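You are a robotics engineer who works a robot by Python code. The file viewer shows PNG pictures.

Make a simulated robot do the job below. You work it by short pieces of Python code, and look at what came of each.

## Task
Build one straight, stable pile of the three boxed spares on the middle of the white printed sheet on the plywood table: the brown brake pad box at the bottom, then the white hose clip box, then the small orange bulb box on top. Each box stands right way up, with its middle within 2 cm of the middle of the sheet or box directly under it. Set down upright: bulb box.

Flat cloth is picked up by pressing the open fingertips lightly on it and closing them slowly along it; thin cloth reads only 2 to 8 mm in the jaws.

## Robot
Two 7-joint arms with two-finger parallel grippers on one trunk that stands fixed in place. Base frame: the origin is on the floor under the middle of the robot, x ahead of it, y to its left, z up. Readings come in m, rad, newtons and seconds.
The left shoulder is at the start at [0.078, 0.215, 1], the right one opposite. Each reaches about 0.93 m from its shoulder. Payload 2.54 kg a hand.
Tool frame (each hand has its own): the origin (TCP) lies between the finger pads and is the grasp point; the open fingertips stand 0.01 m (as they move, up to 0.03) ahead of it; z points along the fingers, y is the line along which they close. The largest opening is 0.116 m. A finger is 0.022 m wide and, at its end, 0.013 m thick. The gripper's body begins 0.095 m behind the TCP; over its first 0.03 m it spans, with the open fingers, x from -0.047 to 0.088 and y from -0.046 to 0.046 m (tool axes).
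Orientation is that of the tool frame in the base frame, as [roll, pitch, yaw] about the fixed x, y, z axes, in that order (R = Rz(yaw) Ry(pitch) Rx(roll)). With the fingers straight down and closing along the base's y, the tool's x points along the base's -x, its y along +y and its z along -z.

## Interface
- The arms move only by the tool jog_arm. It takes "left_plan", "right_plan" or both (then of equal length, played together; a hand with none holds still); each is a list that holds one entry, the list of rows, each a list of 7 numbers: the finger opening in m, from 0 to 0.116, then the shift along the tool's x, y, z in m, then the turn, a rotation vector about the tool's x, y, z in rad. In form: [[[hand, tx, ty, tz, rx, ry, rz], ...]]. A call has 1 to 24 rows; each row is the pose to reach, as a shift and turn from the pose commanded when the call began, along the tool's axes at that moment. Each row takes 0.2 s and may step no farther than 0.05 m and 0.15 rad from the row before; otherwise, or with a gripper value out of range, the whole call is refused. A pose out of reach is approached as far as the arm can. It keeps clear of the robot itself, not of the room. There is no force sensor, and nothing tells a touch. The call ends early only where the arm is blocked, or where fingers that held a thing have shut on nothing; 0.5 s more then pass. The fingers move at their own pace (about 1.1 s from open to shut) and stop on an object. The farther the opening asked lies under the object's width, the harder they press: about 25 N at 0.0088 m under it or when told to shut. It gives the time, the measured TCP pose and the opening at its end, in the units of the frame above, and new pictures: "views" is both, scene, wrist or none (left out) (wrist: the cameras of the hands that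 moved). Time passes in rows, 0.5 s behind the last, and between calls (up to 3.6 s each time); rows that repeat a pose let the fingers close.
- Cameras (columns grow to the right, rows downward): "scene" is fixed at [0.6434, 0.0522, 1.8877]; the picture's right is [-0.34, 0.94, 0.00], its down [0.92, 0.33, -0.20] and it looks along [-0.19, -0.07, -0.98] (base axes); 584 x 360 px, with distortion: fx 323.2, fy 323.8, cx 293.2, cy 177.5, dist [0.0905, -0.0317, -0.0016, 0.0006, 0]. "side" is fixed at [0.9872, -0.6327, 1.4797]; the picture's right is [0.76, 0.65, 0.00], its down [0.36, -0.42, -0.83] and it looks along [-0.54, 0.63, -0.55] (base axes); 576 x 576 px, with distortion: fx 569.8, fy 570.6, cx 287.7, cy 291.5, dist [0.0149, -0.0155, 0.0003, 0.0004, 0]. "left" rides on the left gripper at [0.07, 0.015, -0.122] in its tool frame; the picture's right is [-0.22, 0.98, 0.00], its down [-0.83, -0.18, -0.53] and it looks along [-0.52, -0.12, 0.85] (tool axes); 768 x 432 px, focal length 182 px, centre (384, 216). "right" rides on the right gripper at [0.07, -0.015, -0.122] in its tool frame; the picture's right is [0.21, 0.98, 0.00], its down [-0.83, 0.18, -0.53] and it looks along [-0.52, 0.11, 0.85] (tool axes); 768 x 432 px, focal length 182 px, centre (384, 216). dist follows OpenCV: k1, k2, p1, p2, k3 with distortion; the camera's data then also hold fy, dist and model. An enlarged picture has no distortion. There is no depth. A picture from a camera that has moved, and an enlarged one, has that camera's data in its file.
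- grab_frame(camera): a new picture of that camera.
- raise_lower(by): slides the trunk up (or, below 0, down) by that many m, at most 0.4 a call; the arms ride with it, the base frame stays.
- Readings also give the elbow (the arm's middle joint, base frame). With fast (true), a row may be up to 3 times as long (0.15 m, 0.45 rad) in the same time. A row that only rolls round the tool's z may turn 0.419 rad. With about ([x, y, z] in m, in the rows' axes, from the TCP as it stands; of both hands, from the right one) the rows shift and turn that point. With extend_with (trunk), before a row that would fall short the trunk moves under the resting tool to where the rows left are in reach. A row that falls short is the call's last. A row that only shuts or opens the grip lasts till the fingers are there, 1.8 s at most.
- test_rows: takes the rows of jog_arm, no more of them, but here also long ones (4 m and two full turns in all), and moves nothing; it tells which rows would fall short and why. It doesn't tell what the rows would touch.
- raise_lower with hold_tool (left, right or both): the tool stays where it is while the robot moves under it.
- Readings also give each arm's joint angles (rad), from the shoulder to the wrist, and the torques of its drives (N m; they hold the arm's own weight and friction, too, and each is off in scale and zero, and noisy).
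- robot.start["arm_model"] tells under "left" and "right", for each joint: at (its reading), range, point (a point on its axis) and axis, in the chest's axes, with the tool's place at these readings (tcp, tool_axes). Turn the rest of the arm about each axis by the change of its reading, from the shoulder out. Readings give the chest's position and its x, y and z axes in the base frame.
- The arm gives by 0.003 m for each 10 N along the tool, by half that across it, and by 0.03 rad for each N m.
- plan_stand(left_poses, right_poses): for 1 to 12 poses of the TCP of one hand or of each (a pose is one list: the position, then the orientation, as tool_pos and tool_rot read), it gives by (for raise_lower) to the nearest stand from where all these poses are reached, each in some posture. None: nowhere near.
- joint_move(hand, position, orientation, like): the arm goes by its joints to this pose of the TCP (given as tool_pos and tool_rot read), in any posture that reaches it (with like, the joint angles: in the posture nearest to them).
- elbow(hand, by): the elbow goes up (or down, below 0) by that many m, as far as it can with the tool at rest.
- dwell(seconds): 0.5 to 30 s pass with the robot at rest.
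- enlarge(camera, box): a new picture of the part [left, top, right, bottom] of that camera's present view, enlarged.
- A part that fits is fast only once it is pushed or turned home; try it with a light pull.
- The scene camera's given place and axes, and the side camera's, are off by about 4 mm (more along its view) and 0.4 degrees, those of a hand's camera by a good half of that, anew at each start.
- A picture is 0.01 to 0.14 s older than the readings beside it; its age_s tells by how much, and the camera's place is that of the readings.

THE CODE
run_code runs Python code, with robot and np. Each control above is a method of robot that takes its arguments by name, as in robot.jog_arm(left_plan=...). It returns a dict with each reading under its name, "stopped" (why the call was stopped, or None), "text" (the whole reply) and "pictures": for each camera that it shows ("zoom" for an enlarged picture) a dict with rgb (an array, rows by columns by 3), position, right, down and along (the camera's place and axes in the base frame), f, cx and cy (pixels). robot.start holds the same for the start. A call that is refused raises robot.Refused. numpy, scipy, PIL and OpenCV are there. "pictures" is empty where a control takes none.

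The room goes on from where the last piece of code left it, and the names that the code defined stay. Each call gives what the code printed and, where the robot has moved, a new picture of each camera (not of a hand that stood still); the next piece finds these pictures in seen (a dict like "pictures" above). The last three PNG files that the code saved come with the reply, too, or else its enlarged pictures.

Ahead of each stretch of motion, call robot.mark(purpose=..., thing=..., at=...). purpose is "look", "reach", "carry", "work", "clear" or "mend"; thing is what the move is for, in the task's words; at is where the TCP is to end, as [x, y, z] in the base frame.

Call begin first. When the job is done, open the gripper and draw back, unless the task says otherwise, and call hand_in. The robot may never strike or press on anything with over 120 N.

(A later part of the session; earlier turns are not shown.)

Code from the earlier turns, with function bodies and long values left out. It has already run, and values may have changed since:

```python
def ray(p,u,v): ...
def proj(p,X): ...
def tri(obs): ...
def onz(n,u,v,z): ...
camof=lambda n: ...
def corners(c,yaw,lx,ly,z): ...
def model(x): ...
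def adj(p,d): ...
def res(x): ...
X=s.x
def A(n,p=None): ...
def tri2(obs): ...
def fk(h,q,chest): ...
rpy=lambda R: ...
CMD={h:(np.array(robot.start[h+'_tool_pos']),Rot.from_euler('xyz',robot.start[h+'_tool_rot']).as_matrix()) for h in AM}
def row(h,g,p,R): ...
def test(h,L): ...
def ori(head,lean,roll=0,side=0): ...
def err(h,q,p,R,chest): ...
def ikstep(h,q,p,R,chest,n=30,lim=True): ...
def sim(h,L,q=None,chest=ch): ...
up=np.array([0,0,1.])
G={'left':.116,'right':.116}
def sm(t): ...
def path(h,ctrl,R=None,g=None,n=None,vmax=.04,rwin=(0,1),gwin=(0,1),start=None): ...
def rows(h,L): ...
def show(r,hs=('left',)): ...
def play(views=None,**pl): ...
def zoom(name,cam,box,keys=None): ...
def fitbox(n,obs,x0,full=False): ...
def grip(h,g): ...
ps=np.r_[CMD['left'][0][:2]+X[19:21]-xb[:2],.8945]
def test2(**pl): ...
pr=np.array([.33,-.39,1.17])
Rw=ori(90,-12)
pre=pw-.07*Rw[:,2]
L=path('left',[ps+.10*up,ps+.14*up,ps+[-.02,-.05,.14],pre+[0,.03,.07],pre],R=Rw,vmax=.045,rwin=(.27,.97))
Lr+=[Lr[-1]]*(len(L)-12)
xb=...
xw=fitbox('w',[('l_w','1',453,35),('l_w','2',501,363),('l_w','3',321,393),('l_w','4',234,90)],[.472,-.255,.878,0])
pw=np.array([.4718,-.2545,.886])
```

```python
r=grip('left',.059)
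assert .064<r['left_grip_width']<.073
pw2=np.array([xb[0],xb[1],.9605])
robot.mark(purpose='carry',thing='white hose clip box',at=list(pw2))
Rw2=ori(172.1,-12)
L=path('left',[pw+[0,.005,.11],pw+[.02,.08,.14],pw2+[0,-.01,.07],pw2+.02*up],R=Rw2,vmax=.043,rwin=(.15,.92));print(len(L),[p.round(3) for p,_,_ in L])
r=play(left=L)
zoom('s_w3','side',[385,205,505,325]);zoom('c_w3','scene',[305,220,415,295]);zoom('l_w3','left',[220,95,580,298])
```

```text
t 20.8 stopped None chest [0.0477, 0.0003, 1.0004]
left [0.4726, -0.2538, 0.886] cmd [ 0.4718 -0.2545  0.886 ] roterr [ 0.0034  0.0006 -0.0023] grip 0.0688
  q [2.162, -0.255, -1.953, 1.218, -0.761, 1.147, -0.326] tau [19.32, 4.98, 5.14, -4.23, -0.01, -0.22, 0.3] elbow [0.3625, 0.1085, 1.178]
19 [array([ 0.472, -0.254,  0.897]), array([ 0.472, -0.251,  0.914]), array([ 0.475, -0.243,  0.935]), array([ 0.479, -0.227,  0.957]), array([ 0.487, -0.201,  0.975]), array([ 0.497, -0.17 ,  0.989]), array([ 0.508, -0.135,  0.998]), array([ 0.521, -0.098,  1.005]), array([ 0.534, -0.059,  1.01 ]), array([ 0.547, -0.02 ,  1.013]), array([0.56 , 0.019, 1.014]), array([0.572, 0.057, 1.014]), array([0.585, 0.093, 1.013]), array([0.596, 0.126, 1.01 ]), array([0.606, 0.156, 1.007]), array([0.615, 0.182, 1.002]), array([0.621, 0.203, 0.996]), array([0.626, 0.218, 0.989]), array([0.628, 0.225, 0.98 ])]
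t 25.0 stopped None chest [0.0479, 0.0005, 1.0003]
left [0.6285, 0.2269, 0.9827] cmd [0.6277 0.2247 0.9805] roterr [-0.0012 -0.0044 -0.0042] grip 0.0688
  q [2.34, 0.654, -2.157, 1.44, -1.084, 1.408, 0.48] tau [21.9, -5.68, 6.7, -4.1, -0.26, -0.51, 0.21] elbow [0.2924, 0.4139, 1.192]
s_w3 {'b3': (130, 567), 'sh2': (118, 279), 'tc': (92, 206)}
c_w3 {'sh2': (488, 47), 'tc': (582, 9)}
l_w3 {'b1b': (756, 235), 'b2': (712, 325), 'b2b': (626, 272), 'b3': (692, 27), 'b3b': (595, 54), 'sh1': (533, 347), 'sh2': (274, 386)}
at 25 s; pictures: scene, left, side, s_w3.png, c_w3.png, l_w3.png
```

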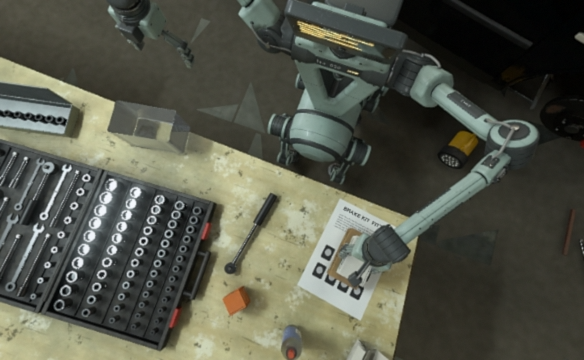

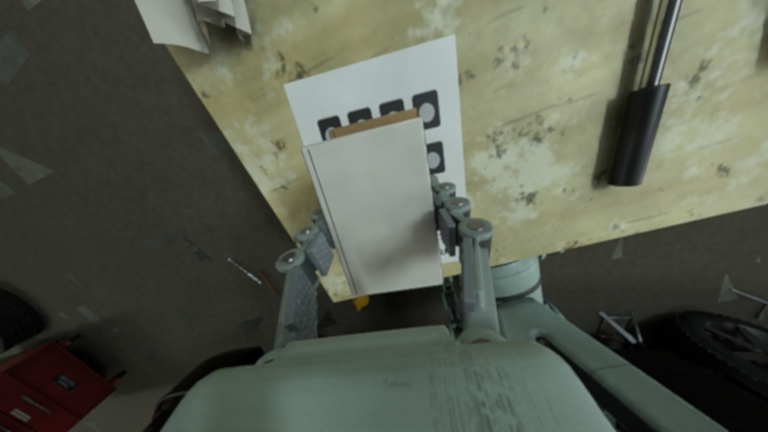

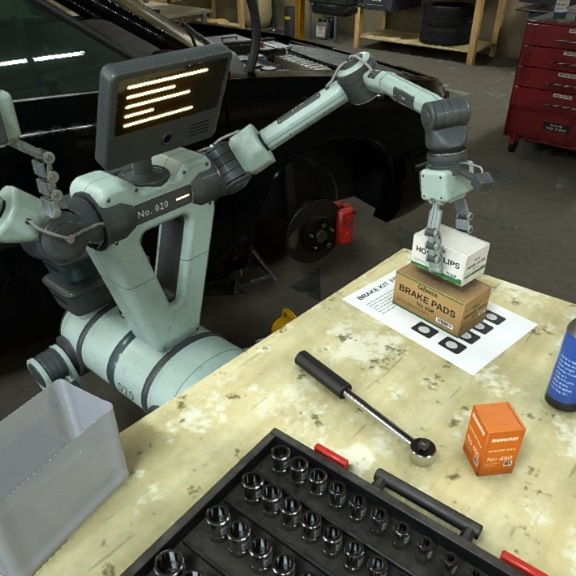

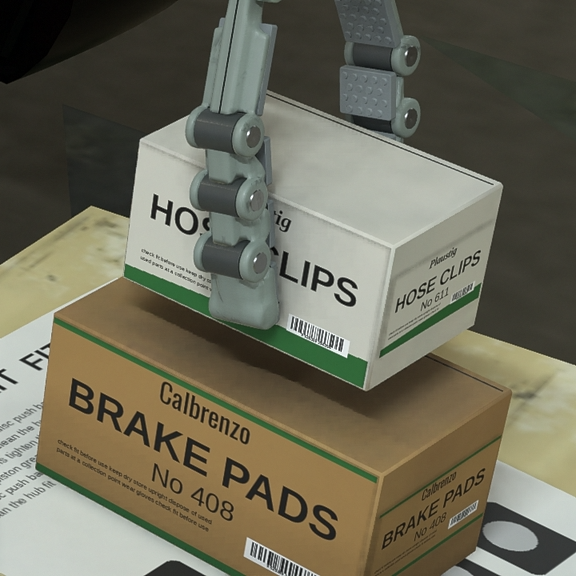

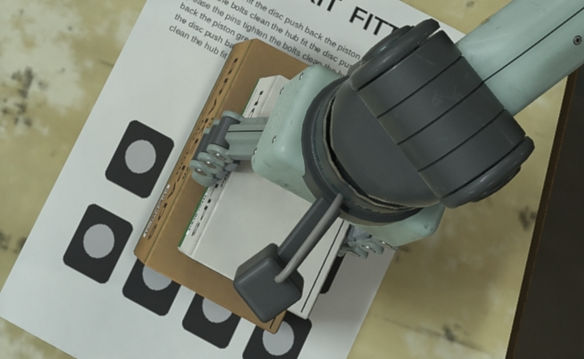

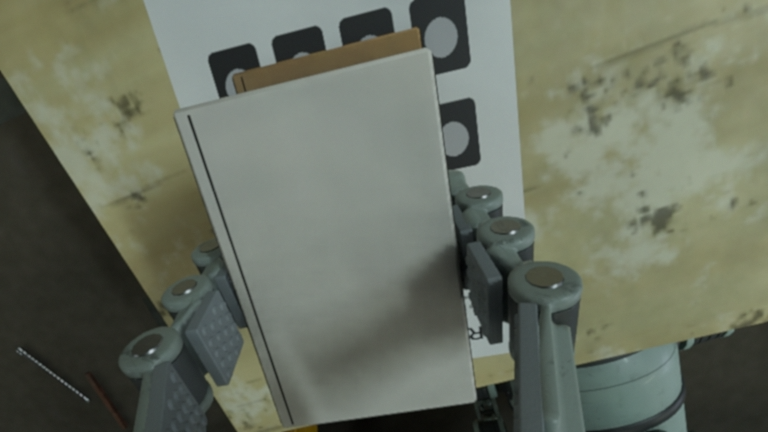

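```python
xw=fitbox('w',[('s_w3','2',139,140),('s_w3','1',391,248),('s_w3','4',502,183),('s_w3','1b',367,391),('s_w3','2b',124,277),('s_w3','4b',474,324),('c_w3','1b',178,249),('c_w3','2b',260,79),('l_w3','1',431,48),('l_w3','2',477,402),('l_w3','3',280,427),('l_w3','4',175,110)],[.627,.2245,.975,1.43],full=True)
assert np.linalg.norm(xw[:2]-xb[:2])<.007 and np.abs(xw[4:]).max()<.04
pw2=np.r_[CMD['left'][0][:2]+.7*(xb[:2]-xw[:2]),.9595];print(pw2)
r=play(left=path('left',[pw2],n=4))
zoom('s_w4','side',[385,205,505,325])
```

```text
w [ 0.6298  0.2269  0.9755  1.4268 -0.0065 -0.0077] bottom 0.9458448385655682 top 1.0051941513224756 res 3.2369215615339044
[0.6262 0.2232 0.9595]
t 26.3 stopped None chest [0.0477, 0.0003, 1.0004]
left [0.6278, 0.2242, 0.9605] cmd [0.6262 0.2232 0.9595] roterr [-0.0008 -0.0015 -0.0032] grip 0.0688
  q [2.32, 0.67, -2.166, 1.484, -1.105, 1.372, 0.504] tau [20.83, -5.31, 6.04, -3.63, -0.38, -0.44, 0.31] elbow [0.2954, 0.4203, 1.1865]
s_w4 {'b3': (130, 567), 'sh2': (118, 279), 'tc': (92, 206)}
at 26 s; pictures: scene, left, side, s_w4.png
```

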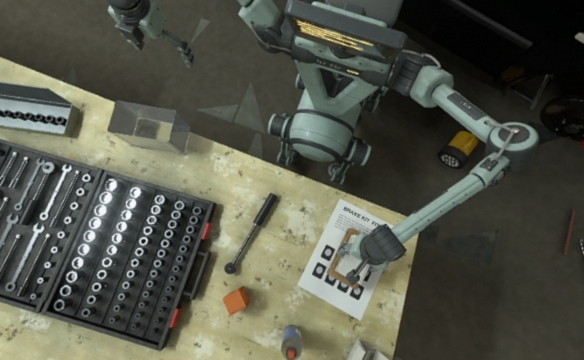

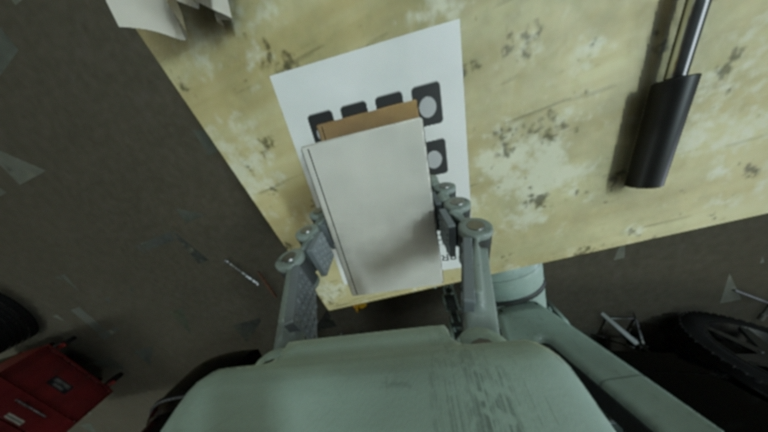

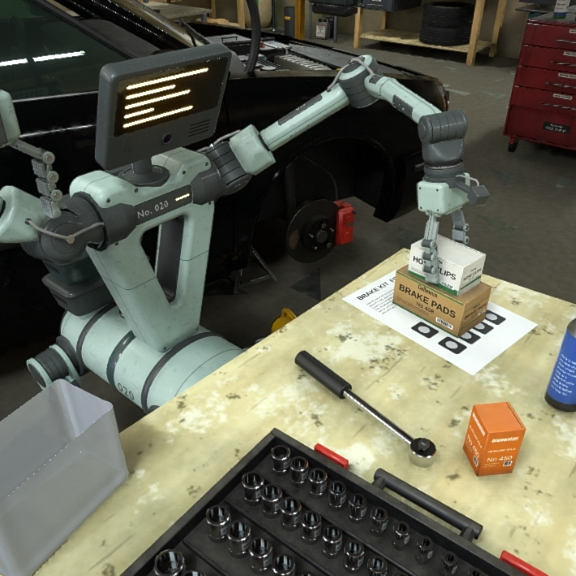

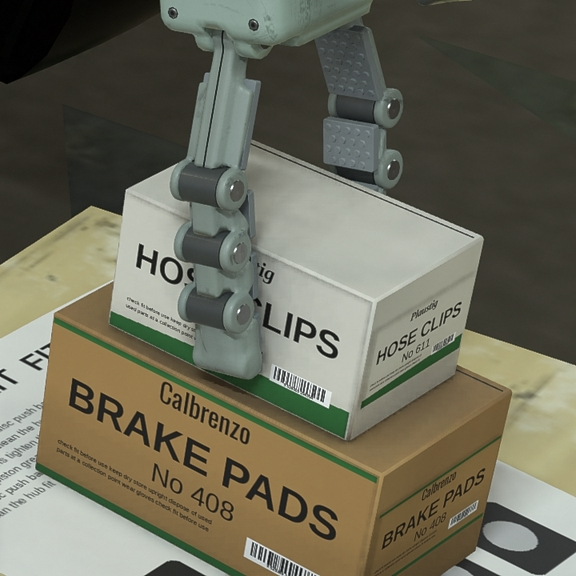

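```python
xw=fitbox('w',[('s_w4','2',125,189),('s_w4','1',374,301),('s_w4','4',484,236),('s_w4','1b',350,441),('s_w4','2b',110,324),('s_w4','4b',456,374)],[.627,.2245,.975,1.43])
hd=np.array([np.cos(-.7416),np.sin(-.7416),0])
po=np.array([.8514,-.0518,.908])-.007*hd
for ln in [40,45,50]:
    Ro=ori(137.5,-ln);Ro2=ori(172,-ln);print(ln)
    Ll=[(pw2+.09*up,Rw2),(po-.085*Ro[:,2],Ro),(po,Ro),(po+[-.01,0.005,.06],Ro),(po+[-.06,0.05,.15],Ro),(pw2+.11*up,Ro2),(pw2+.082*up,Ro2),(pw2+.082*up-.13*Ro2[:,2],Ro2)]
    test2(left=Ll)
    sim('left',Ll,q=r['left_joint angles'])
```

```text
w [0.6272 0.2264 0.9532 1.4322] bottom 0.9234909801809037 top 0.982840292937811 res 2.066187963999596
40
every row is in reach
[0.626 0.223 1.05 ] [ 2.39  0.6  -2.11  1.3  -1.03  1.55  0.43] 0.0 el [0.29 0.4  1.21] wr [0.58 0.23 1.28]
[ 0.806 -0.01   0.973] [ 1.93  0.2  -1.86  0.83 -1.06  0.97 -0.18] 0.0 el [0.4  0.27 1.12] wr [0.69 0.09 1.15]
[ 0.846 -0.047  0.908] [ 1.76 -0.02 -1.83  0.44 -1.03  0.97 -0.35] 0.0 el [0.42 0.19 1.06] wr [0.73 0.06 1.09]
[ 0.836 -0.042  0.968] [ 1.85 -0.01 -1.81  0.45 -1.02  1.05 -0.33] 0.0 el [0.42 0.19 1.09] wr [0.72 0.06 1.15]
[0.786 0.003 1.058] [ 2.05  0.21 -1.82  0.79 -1.02  1.11 -0.19] 0.0001 el [0.39 0.27 1.15] wr [0.67 0.11 1.24]
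[0.626 0.223 1.07 ] [ 2.57  0.84 -2.16  1.76 -1.36  1.12  0.69] 0.0 el [0.22 0.46 1.2 ] wr [0.48 0.24 1.25]
[0.626 0.223 1.042] [ 2.54  0.86 -2.19  1.81 -1.41  1.07  0.74] 0.0 el [0.22 0.47 1.19] wr [0.48 0.24 1.22]
[0.543 0.235 1.141] [ 2.77  0.93 -2.1   1.83 -1.25  1.33  0.68] 0.0 el [0.17 0.48 1.2 ] wr [0.39 0.26 1.32]
45
every row is in reach
[0.626 0.223 1.05 ] [ 2.39  0.6  -2.11  1.3  -1.03  1.55  0.43] 0.0 el [0.29 0.4  1.21] wr [0.58 0.23 1.28]
[ 0.802 -0.006  0.968] [ 1.93  0.29 -1.86  0.99 -1.1   0.83 -0.12] 0.0 el [0.4  0.3  1.11] wr [0.68 0.11 1.13]
[ 0.846 -0.047  0.908] [ 1.77  0.08 -1.82  0.64 -1.07  0.82 -0.28] 0.0 el [0.42 0.22 1.06] wr [0.72 0.07 1.07]
[ 0.836 -0.042  0.968] [ 1.86  0.1  -1.81  0.66 -1.06  0.9  -0.25] 0.0 el [0.42 0.23 1.09] wr [0.71 0.07 1.13]
[0.786 0.003 1.058] [ 2.04  0.29 -1.81  0.93 -1.05  0.99 -0.14] 0.0001 el [0.38 0.29 1.15] wr [0.66 0.12 1.22]
[0.626 0.223 1.07 ] [ 2.59  0.88 -2.18  1.83 -1.46  1.05  0.76] 0.0 el [0.21 0.47 1.19] wr [0.46 0.25 1.24]
[0.626 0.223 1.042] [ 2.56  0.9  -2.21  1.89 -1.52  1.01  0.81] 0.0 el [0.21 0.48 1.19] wr [0.46 0.25 1.21]
[0.535 0.236 1.133] [ 2.81  1.   -2.12  1.95 -1.33  1.27  0.75] 0.0 el [0.15 0.5  1.19] wr [0.37 0.26 1.3 ]
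50
every row is in reach
[0.626 0.223 1.05 ] [ 2.39  0.6  -2.11  1.3  -1.03  1.55  0.43] 0.0 el [0.29 0.4  1.21] wr [0.58 0.23 1.28]
[ 0.798 -0.003  0.963] [ 1.92  0.37 -1.87  1.12 -1.16  0.7  -0.07] 0.0 el [0.39 0.32 1.11] wr [0.67 0.12 1.11]
[ 0.846 -0.047  0.908] [ 1.76  0.16 -1.82  0.78 -1.11  0.69 -0.23] 0.0 el [0.42 0.25 1.06] wr [0.71 0.07 1.06]
[ 0.836 -0.042  0.968] [ 1.85  0.18 -1.8   0.8  -1.1   0.77 -0.2 ] 0.0 el [0.41 0.26 1.09] wr [0.7  0.08 1.12]
[0.786 0.003 1.058] [ 2.03  0.35 -1.8   1.04 -1.09  0.87 -0.1 ] 0.0001 el [0.38 0.32 1.14] wr [0.65 0.12 1.21]
[0.626 0.223 1.07 ] [ 2.61  0.92 -2.2   1.91 -1.57  0.98  0.84] 0.0 el [0.2  0.48 1.19] wr [0.45 0.25 1.22]
[0.626 0.223 1.042] [ 2.58  0.94 -2.23  1.96 -1.64  0.94  0.9 ] 0.0 el [0.21 0.49 1.18] wr [0.45 0.25 1.19]
[0.528 0.237 1.125] [ 2.84  1.06 -2.14  2.06 -1.43  1.21  0.82] 0.0 el [0.14 0.51 1.17] wr [0.35 0.26 1.28]
at 26 s; pictures: scene, side
```

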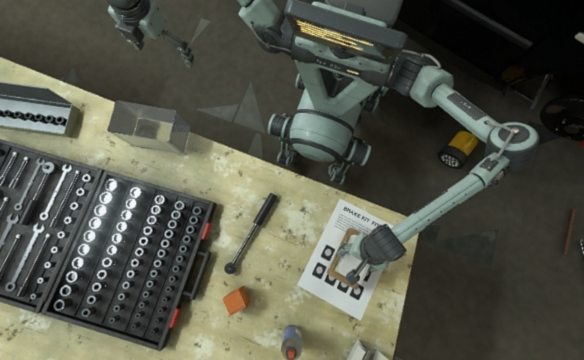

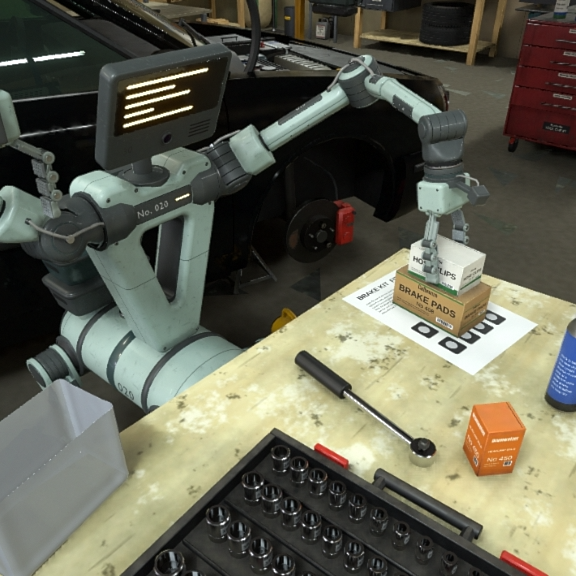

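```python
Ro=ori(137.5,-43);Ro2=ori(172,-43);pre=po-.085*Ro[:,2]
G0=G['left'];G['left']=.092
L=path('left',[pw2+.10*up,pw2+.13*up,pw2+[.02,-.04,.13],pre-.08*Ro[:,2],pre],R=Ro,vmax=.04,rwin=(.3,.95));print(len(L),[p.round(3) for p,_,_ in L])
G['left']=G0
assert all(np.linalg.norm(p[:2]-pw2[:2])<.005 for p,_,_ in L[:8] if p[2]<1.02)
t=robot.test_rows(left_plan=rows('left',L))['text'];assert 'every row' in t,t
robot.mark(purpose='clear',thing='white hose clip box',at=list(pw2))
r=grip('left',.092)
robot.mark(purpose='reach',thing='small orange bulb box',at=list(po))
r=play(left=L)
zoom('l_o','left',[270,130,500,260]);zoom('s_o2','side',[440,385,550,495]);zoom('c_w5','scene',[305,220,415,295])
```

```text
14 [array([0.626, 0.223, 0.971]), array([0.626, 0.223, 0.991]), array([0.627, 0.222, 1.017]), array([0.63 , 0.216, 1.047]), array([0.646, 0.193, 1.067]), array([0.667, 0.162, 1.066]), array([0.69 , 0.131, 1.058]), array([0.712, 0.101, 1.046]), array([0.734, 0.073, 1.032]), array([0.754, 0.047, 1.018]), array([0.772, 0.026, 1.004]), array([0.787, 0.009, 0.99 ]), array([ 0.797, -0.002,  0.978]), array([ 0.803, -0.008,  0.97 ])]
t 27.2 stopped None chest [0.0477, 0.0003, 1.0003]
left [0.6278, 0.2242, 0.9605] cmd [0.6262 0.2232 0.9595] roterr [-0.0008 -0.0015 -0.0012] grip 0.0925
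  q [2.32, 0.67, -2.166, 1.484, -1.105, 1.372, 0.504] tau [20.44, -4.79, 6.19, -3.25, -0.21, -0.48, 0.21] elbow [0.2954, 0.4203, 1.1865]
t 30.4 stopped None chest [0.0479, 0.0002, 1.0004]
left [0.8043, -0.0082, 0.9718] cmd [ 0.8035 -0.0079  0.9702] roterr [ 0.0016 -0.0021  0.0052] grip 0.0925
  q [1.934, 0.258, -1.862, 0.935, -1.091, 0.881, -0.129] tau [26.77, -0.52, 5.49, -2.46, -0.07, -1.34, 0.3] elbow [0.4021, 0.2863, 1.1167]
l_o {'o1': (460, 162), 'o1b': (464, 235), 'o2': (302, 194), 'o2b': (354, 256), 'o3': (283, 53), 'o3b': (339, 154), 'o4': (432, 18), 'o4b': (444, 132)}
s_o2 {'o1': (176, 104), 'o1b': (121, 332), 'o2': (361, 87), 'o2b': (295, 314), 'o3': (451, 230), 'o3b': (377, 461), 'o4': (257, 249), 'o4b': (193, 480)}
c_w5 {'sh2': (488, 47), 'tc': (582, 9)}
at 30 s; pictures: scene, left, side, l_o.png, s_o2.png, c_w5.png
```

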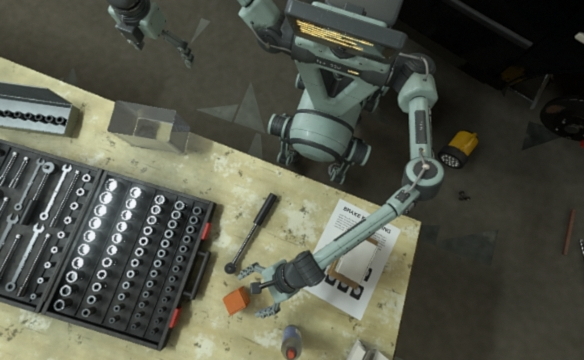

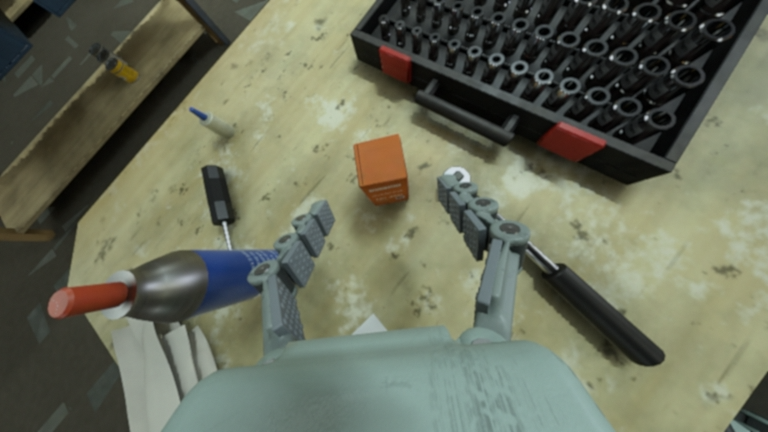

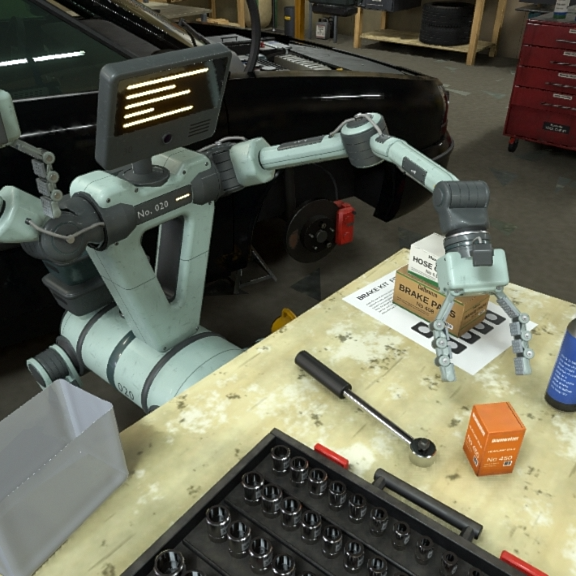

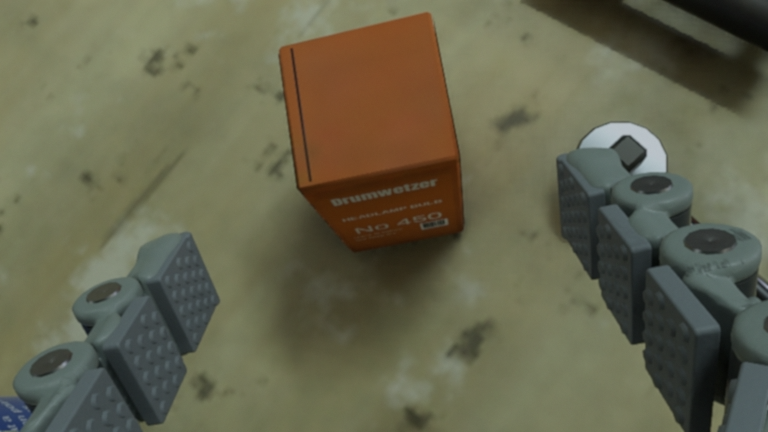

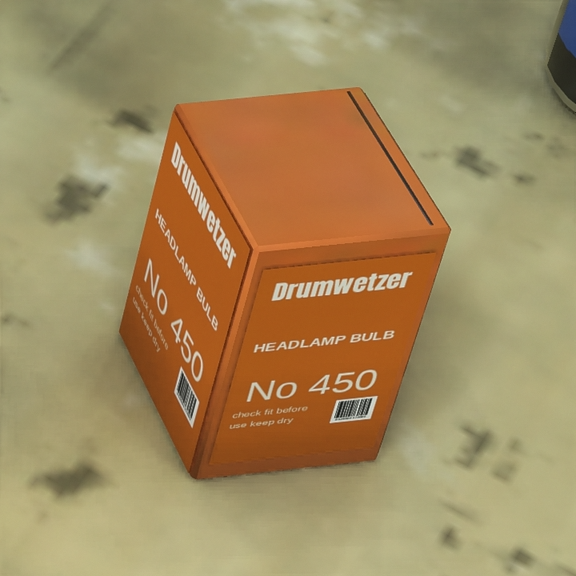

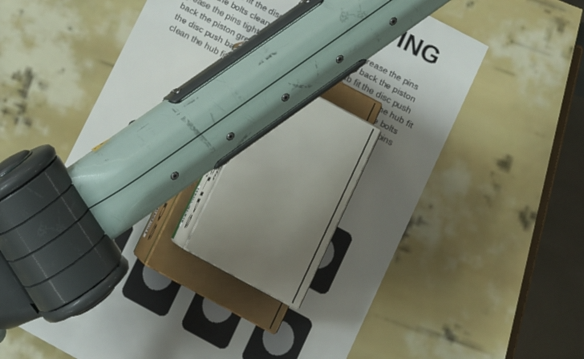

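```python
xo=fitbox('o',[('l_o','1',459,160),('l_o','2',298,191),('l_o','3',279,48),('l_o','4',431,12),('l_o','1b',464,233),('l_o','2b',353,252)],[.851,-.052,.891,-.74])
for k,u,v in [('1',187,253),('4',298,312),('3',382,130)]:print(k,onz(A('c_w5'),u,v,.9828))
po=np.r_[(xo[:2]+X[13:15])/2,.908]-.007*hd;print(po)
r=play(left=path('left',[po],g=.08,vmax=.022))
```

```text
o [ 0.8514 -0.0517  0.8944 -0.7458] bottom 0.8520644022608864 top 0.936661516693316 res 2.011257272787617
1 [0.6793 0.1849 0.9828]
4 [0.6886 0.2521 0.9828]
3 [0.5791 0.2674 0.9828]
[ 0.8462 -0.047   0.908 ]
t 31.9 stopped None chest [0.0478, 0.0002, 1.0004]
left [0.8476, -0.0457, 0.9088] cmd [ 0.8462 -0.047   0.908 ] roterr [ 0.0025  0.001  -0.0012] grip 0.0805
  q [1.765, 0.042, -1.817, 0.569, -1.066, 0.883, -0.304] tau [28.69, -0.47, 4.11, -2.07, 0.09, -1.31, 0.28] elbow [0.4232, 0.2074, 1.0596]
at 32 s; pictures: scene, left, side
```

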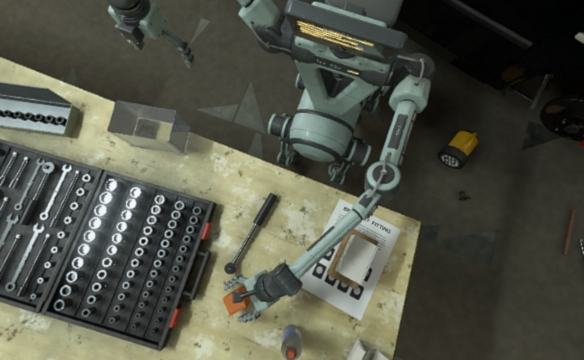

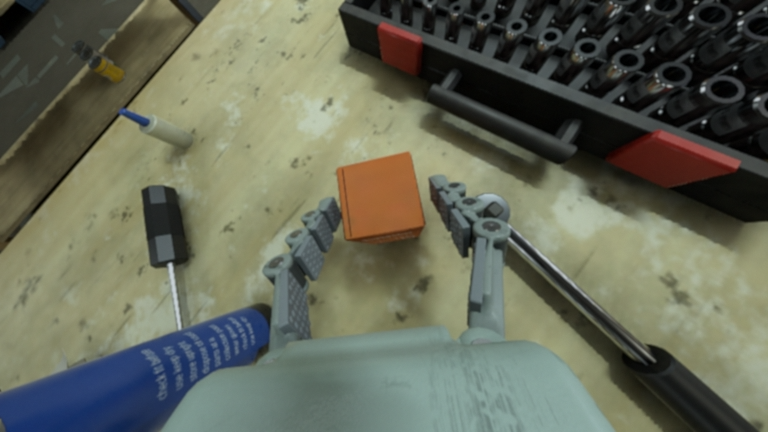

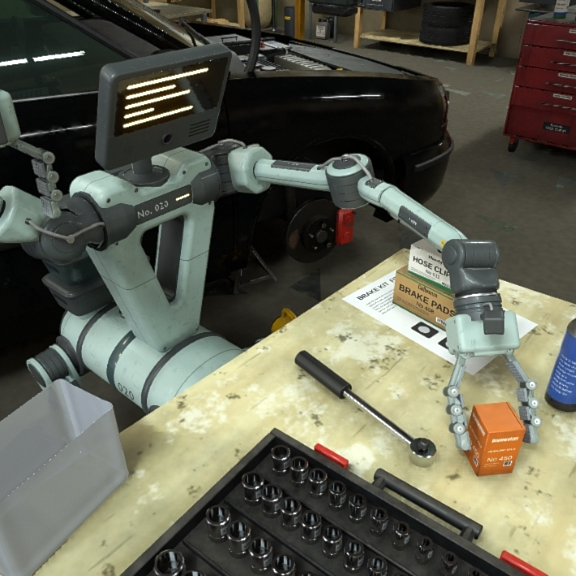

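```python
r=grip('left',.043)
assert .045<r['left_grip_width']<.053
po2=np.array([.6203,.2258,1.042])
L=path('left',[po+[-.005,.005,.13],po+[-.07,.06,.21],po2+[.01,-.01,.075],po2+.02*up],R=Ro2,vmax=.04,rwin=(.25,.92));print(len(L),[p.round(3) for p,_,_ in L])
assert all(p[2]>1.058 for p,_,_ in L if np.linalg.norm(p[:2]-po2[:2])<.17)
robot.mark(purpose='carry',thing='small orange bulb box',at=list(po2))
r=play(left=L)
zoom('s_o3','side',[385,170,515,300]);zoom('c_o3','scene',[305,220,415,295]);zoom('l_o3','left',[250,130,530,288])
```

```text
t 33.4 stopped None chest [0.0477, 0.0003, 1.0004]
left [0.8474, -0.0457, 0.9091] cmd [ 0.8462 -0.047   0.908 ] roterr [ 0.0025  0.001  -0.0012] grip 0.0493
  q [1.765, 0.044, -1.817, 0.571, -1.066, 0.883, -0.302] tau [28.61, -0.65, 4.12, -2.34, 0.09, -1.21, 0.22] elbow [0.4266, 0.2107, 1.065]
16 [array([ 0.846, -0.046,  0.919]), array([ 0.844, -0.045,  0.937]), array([ 0.84 , -0.041,  0.961]), array([ 0.832, -0.033,  0.988]), array([ 0.819, -0.019,  1.017]), array([0.801, 0.   , 1.042]), array([0.78 , 0.025, 1.063]), array([0.756, 0.053, 1.078]), array([0.732, 0.083, 1.089]), array([0.708, 0.113, 1.095]), array([0.685, 0.141, 1.096]), array([0.665, 0.168, 1.095]), array([0.647, 0.191, 1.09 ]), array([0.633, 0.21 , 1.082]), array([0.624, 0.222, 1.072]), array([0.62 , 0.226, 1.062])]
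t 37.0 stopped None chest [0.0478, 0.0004, 1.0]
left [0.6205, 0.2266, 1.0628] cmd [0.6203 0.2258 1.062 ] roterr [ 0.0027  0.0001 -0.0009] grip 0.0493
  q [2.552, 0.899, -2.129, 1.834, -1.454, 1.103, 0.75] tau [15.55, -7.75, 6.62, -4.23, -0.56, -0.91, 0.19] elbow [0.2142, 0.4795, 1.184]
s_o3 {'sh2': (109, 412), 'tc': (84, 345)}
c_o3 {'sh2': (488, 47), 'tc': (582, 9)}
l_o3 {'b2b': (716, 380), 'b3': (668, 120), 'b3b': (620, 163), 'b4b': (745, 122), 'sh3': (247, 112), 'sh4': (519, 50)}
at 37 s; pictures: scene, left, side, s_o3.png, c_o3.png, l_o3.png
```

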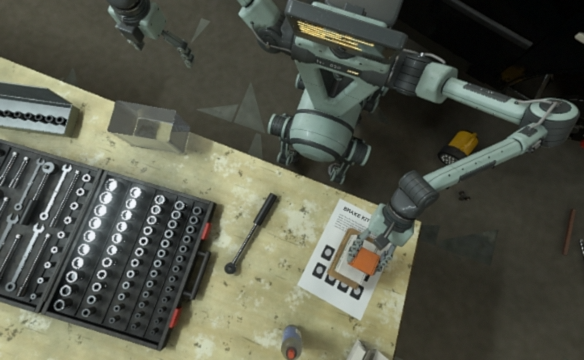

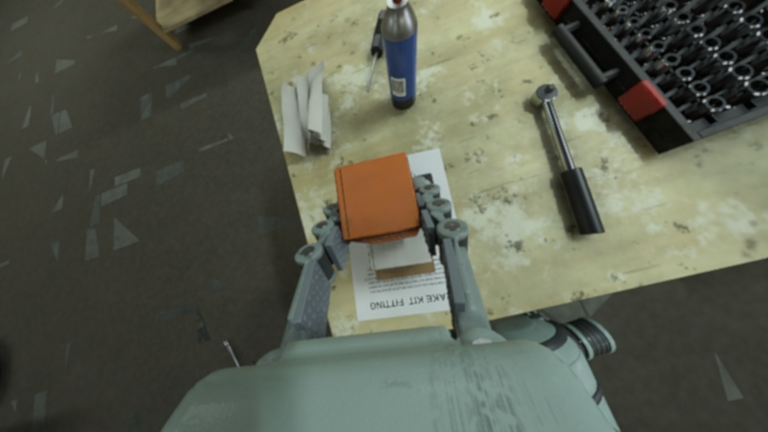

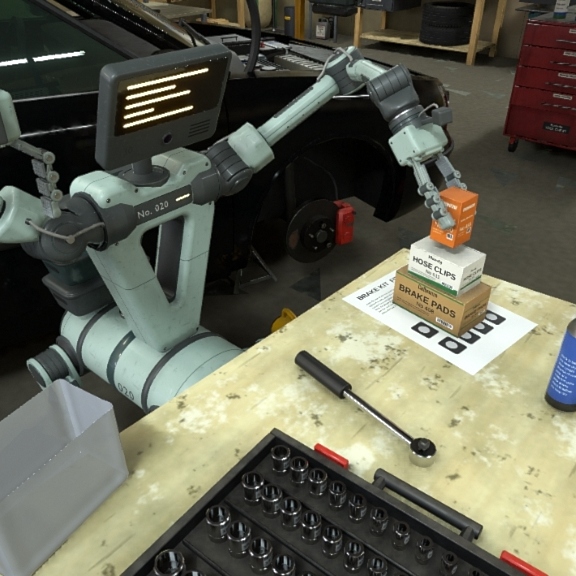

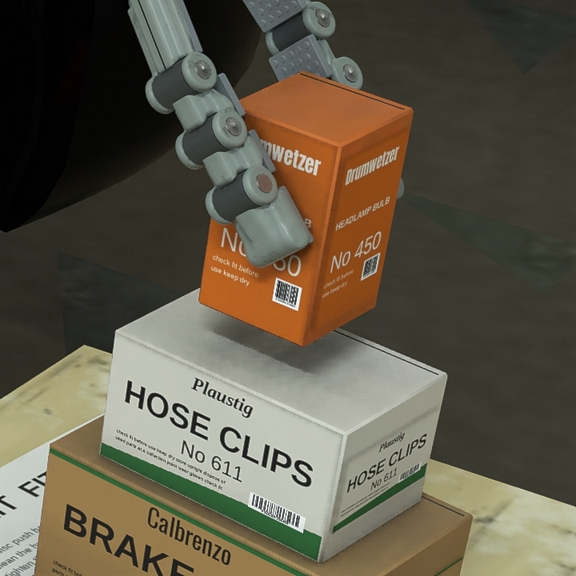

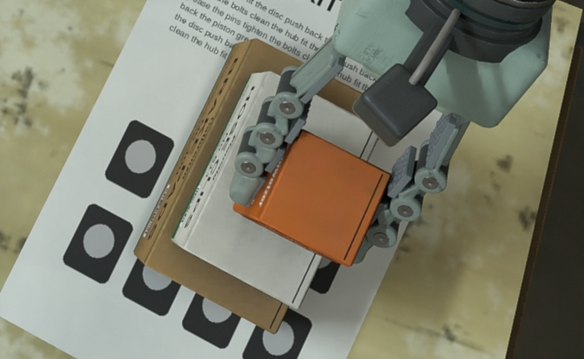

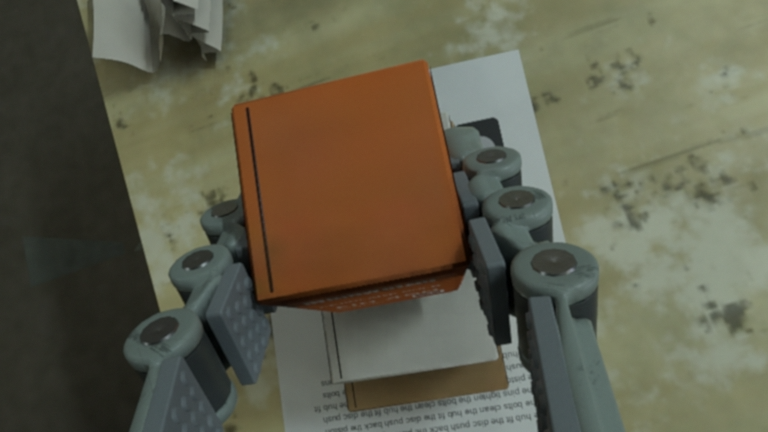

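```python
xw=fitbox('w',[('s_o3','2',115,330),('s_o3','1',346,433),('s_o3','4',447,373),('s_o3','1b',323,562),('s_o3','2b',101,454),('c_o3','1',187,253),('c_o3','4',298,312),('c_o3','1b',171,239)],xw)
xo=fitbox('o',[('s_o3','2',301,71),('s_o3','3',414,109),('s_o3','4',339,146),('s_o3','4b',304,347),('s_o3','1b',199,303),('s_o3','3b',375,307),('c_o3','1',303,130),('c_o3','2',392,175),('c_o3','3',349,266),('c_o3','4',259,222)],[.628,.226,1.045,-.14],full=True)
assert np.linalg.norm(xo[:2]-xw[:2])<.006 and np.abs(xo[4:]).max()<.04
po2=np.r_[CMD['left'][0][:2]+.7*(xw[:2]-xo[:2]),1.0415];print(po2)
r=play(left=path('left',[po2],n=4))
zoom('s_o4','side',[385,170,515,300])
```

```text
w [0.6282 0.2247 0.9542 1.4362] bottom 0.9245402826673593 top 0.9838895954242667 res 3.965751822899648
o [ 0.6271  0.2253  1.0461 -0.1255  0.0025 -0.    ] bottom 1.0038025772075494 top 1.0883996916399792 res 2.2705990838739467
[0.621  0.2254 1.0415]
t 38.1 stopped None chest [0.0476, 0.0003, 1.0]
left [0.6228, 0.2271, 1.0444] cmd [0.621  0.2254 1.0415] roterr [ 0.0017 -0.0018 -0.0026] grip 0.0493
  q [2.525, 0.915, -2.142, 1.868, -1.496, 1.077, 0.778] tau [15.48, -7.03, 6.28, -3.22, -0.36, -0.81, 0.3] elbow [0.2174, 0.484, 1.1777]
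s_o4 {'sh2': (109, 412), 'tc': (84, 345)}
at 38 s; pictures: scene, left, side, s_o4.png
```

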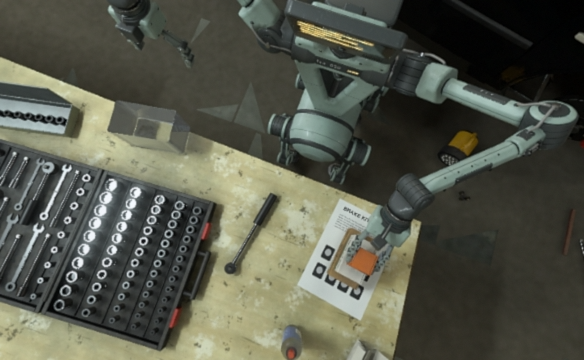

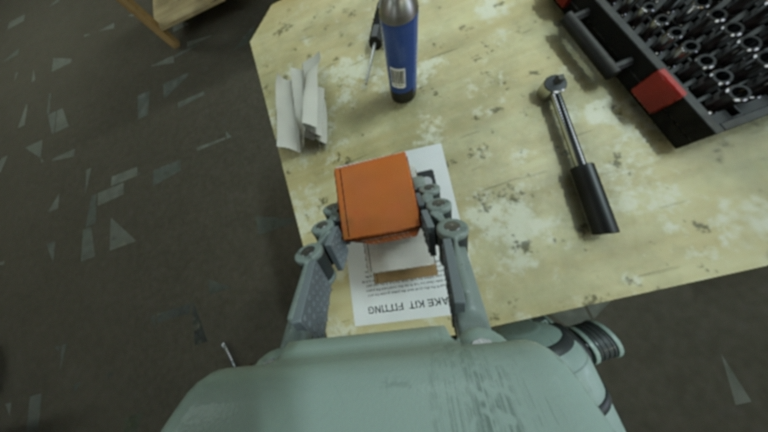

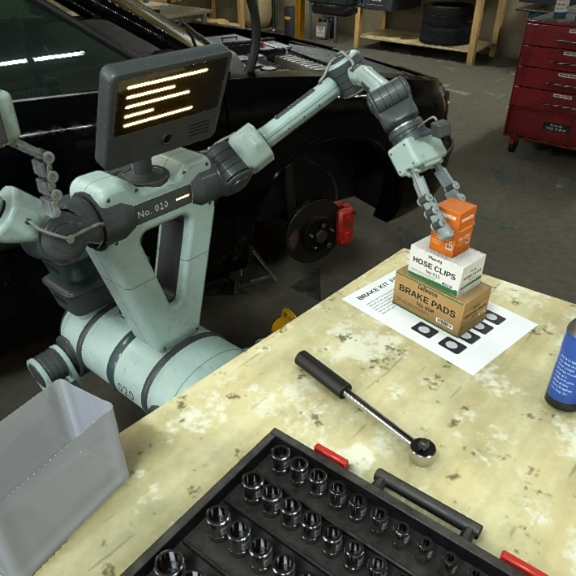

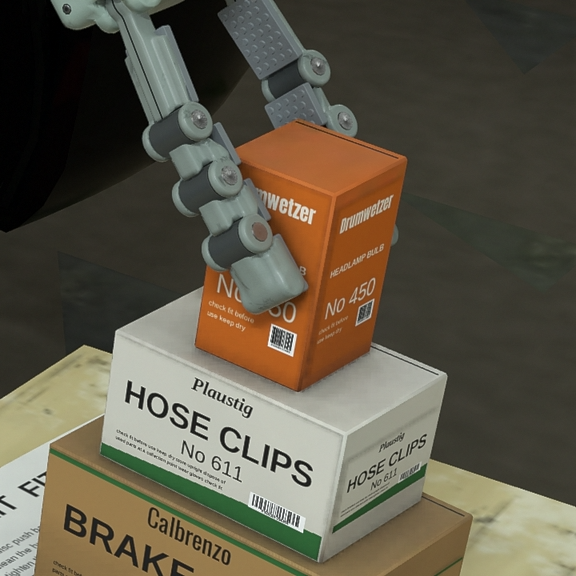

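```python
end=po2-.15*Ro2[:,2]
robot.mark(purpose='clear',thing='small orange bulb box',at=list(end))
r=grip('left',.085)
r=play(left=path('left',[end],g=.116,vmax=.035))
zoom('s_f','side',[335,175,555,385]);zoom('c_f','scene',[260,185,450,335]);zoom('c_f2','scene',[305,220,415,295])
```

```text
t 39.1 stopped None chest [0.0486, 0.0003, 0.9997]
left [0.6214, 0.2267, 1.0422] cmd [0.621  0.2254 1.0415] roterr [ 0.0031 -0.002  -0.0012] grip 0.085
  q [2.525, 0.916, -2.142, 1.869, -1.499, 1.075, 0.782] tau [16.24, -7.16, 6.73, -3.99, -0.6, -0.96, 0.24] elbow [0.2174, 0.484, 1.1777]
t 40.8 stopped None chest [0.049, -0.0002, 0.9999]
left [0.5218, 0.2386, 1.1542] cmd [0.5197 0.2396 1.1512] roterr [-0.0012 -0.0054 -0.0028] grip 0.1161
  q [2.63, 1.031, -1.826, 1.906, -1.354, 1.456, 0.744] tau [11.85, -8.66, 5.4, -3.99, -0.55, -0.83, 0.2] elbow [0.1772, 0.5051, 1.167]
s_f {'b2': (8, 316), 'b2b': (3, 404), 'b3': (202, 401), 'b3b': (188, 493), 'b4': (129, 466), 'b4b': (117, 561), 'sh1': (18, 339), 'sh2': (196, 243), 'sh3': (532, 403), 'sh4': (361, 537), 'tc': (181, 204)}
c_f {'b1': (134, 13), 'b1b': (135, 21), 'b2': (198, 35), 'b2b': (195, 43), 'b3': (158, 153), 'b3b': (157, 152), 'b4': (91, 129), 'b4b': (95, 129), 'o1': (12, 252), 'o1b': (24, 243), 'o2': (31, 293), 'o2b': (41, 280), 'o3b': (6, 299), 'sh1': (258, 33), 'sh2': (405, 108), 'sh3': (306, 324), 'sh4': (154, 241), 'tc': (452, 88)}
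c_f2 {'sh2': (488, 47), 'tc': (582, 9)}
at 41 s; pictures: scene, left, side, s_f.png, c_f.png, c_f2.png
```

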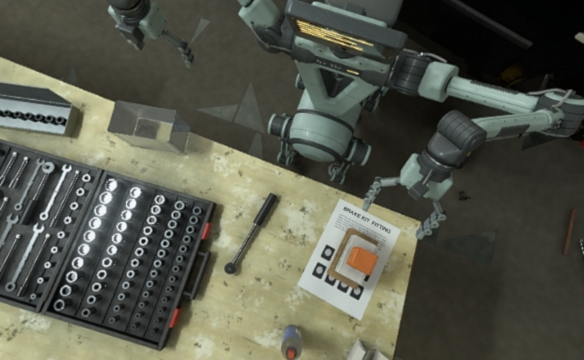

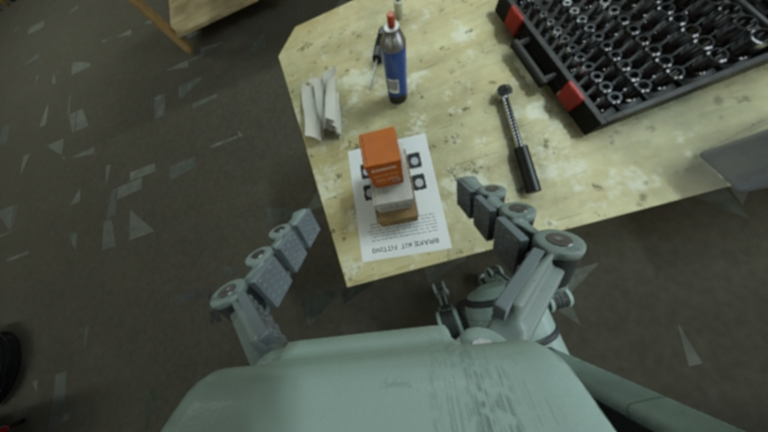

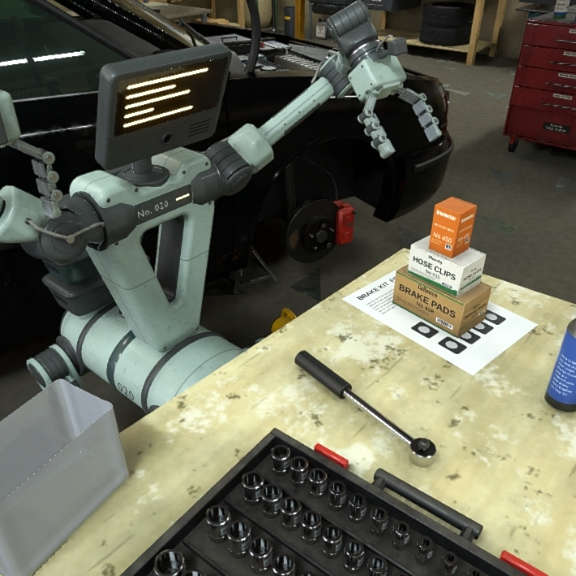

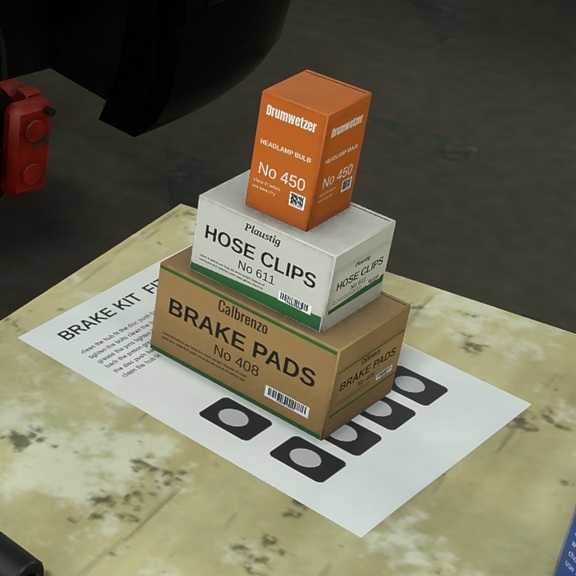

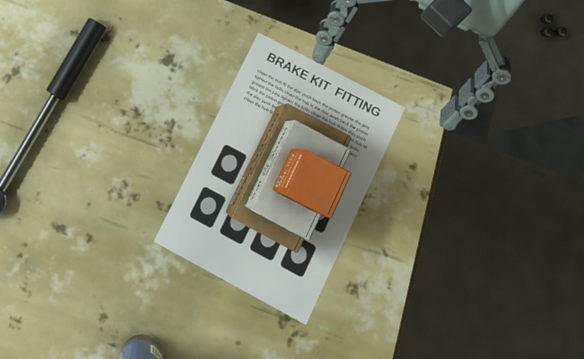

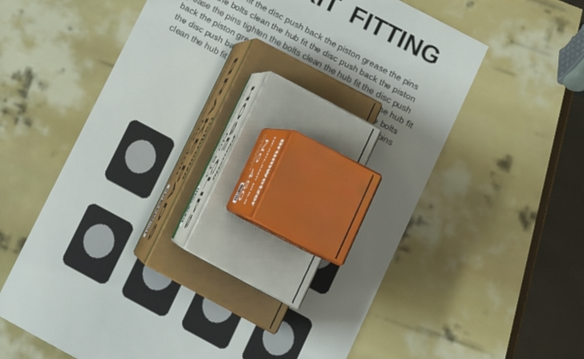

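```python
xb=fitbox('b',[('s_f','1',161,262),('s_f','4',339,352),('s_f','3',410,304),('s_f','4b',321,440),('s_f','1b',150,346),('c_f2','1',253,38),('c_f2','2',382,103),('c_f2','4',146,264),('c_f2','3',275,334)],xb[:4])
xw=fitbox('w',[('s_f','2',199,195),('s_f','1',335,256),('s_f','4',395,221),('s_f','1b',322,332),('c_f2','1',187,253),('c_f2','4',298,312),('c_f2','2',270,71),('c_f2','3',382,130)],xw[:4])
xo=fitbox('o',[('s_f','1',262,90),('s_f','2',306,69),('s_f','3',372,92),('s_f','4',328,114),('s_f','4b',307,231),('c_f2','1',295,130),('c_f2','2',382,176),('c_f2','3',340,265),('c_f2','4',251,220)],xo[:4])
print('offsets mm',[round(1000*float(np.linalg.norm(a[:2]-b[:2])),1) for a,b in[(xb,X[19:21]),(xw,xb),(xo,xw)]])
```

```text
b [ 0.6276  0.2246  0.8867 -0.1382] bottom 0.8494598390008863 top 0.9238781082489036 res 1.858283279387365
w [0.6284 0.2253 0.9539 1.4347] bottom 0.9241790792548947 top 0.9835283920118021 res 3.4674843487227633
o [ 0.6281  0.2252  1.0271 -0.1351] bottom 0.9847931066959293 top 1.069390221128359 res 1.7758776756328416
offsets mm [0.6, 1.0, 0.3]
at 41 s; pictures: none, as the robot has not moved
```

Request:
hand_in()

```text
Handed in.
```

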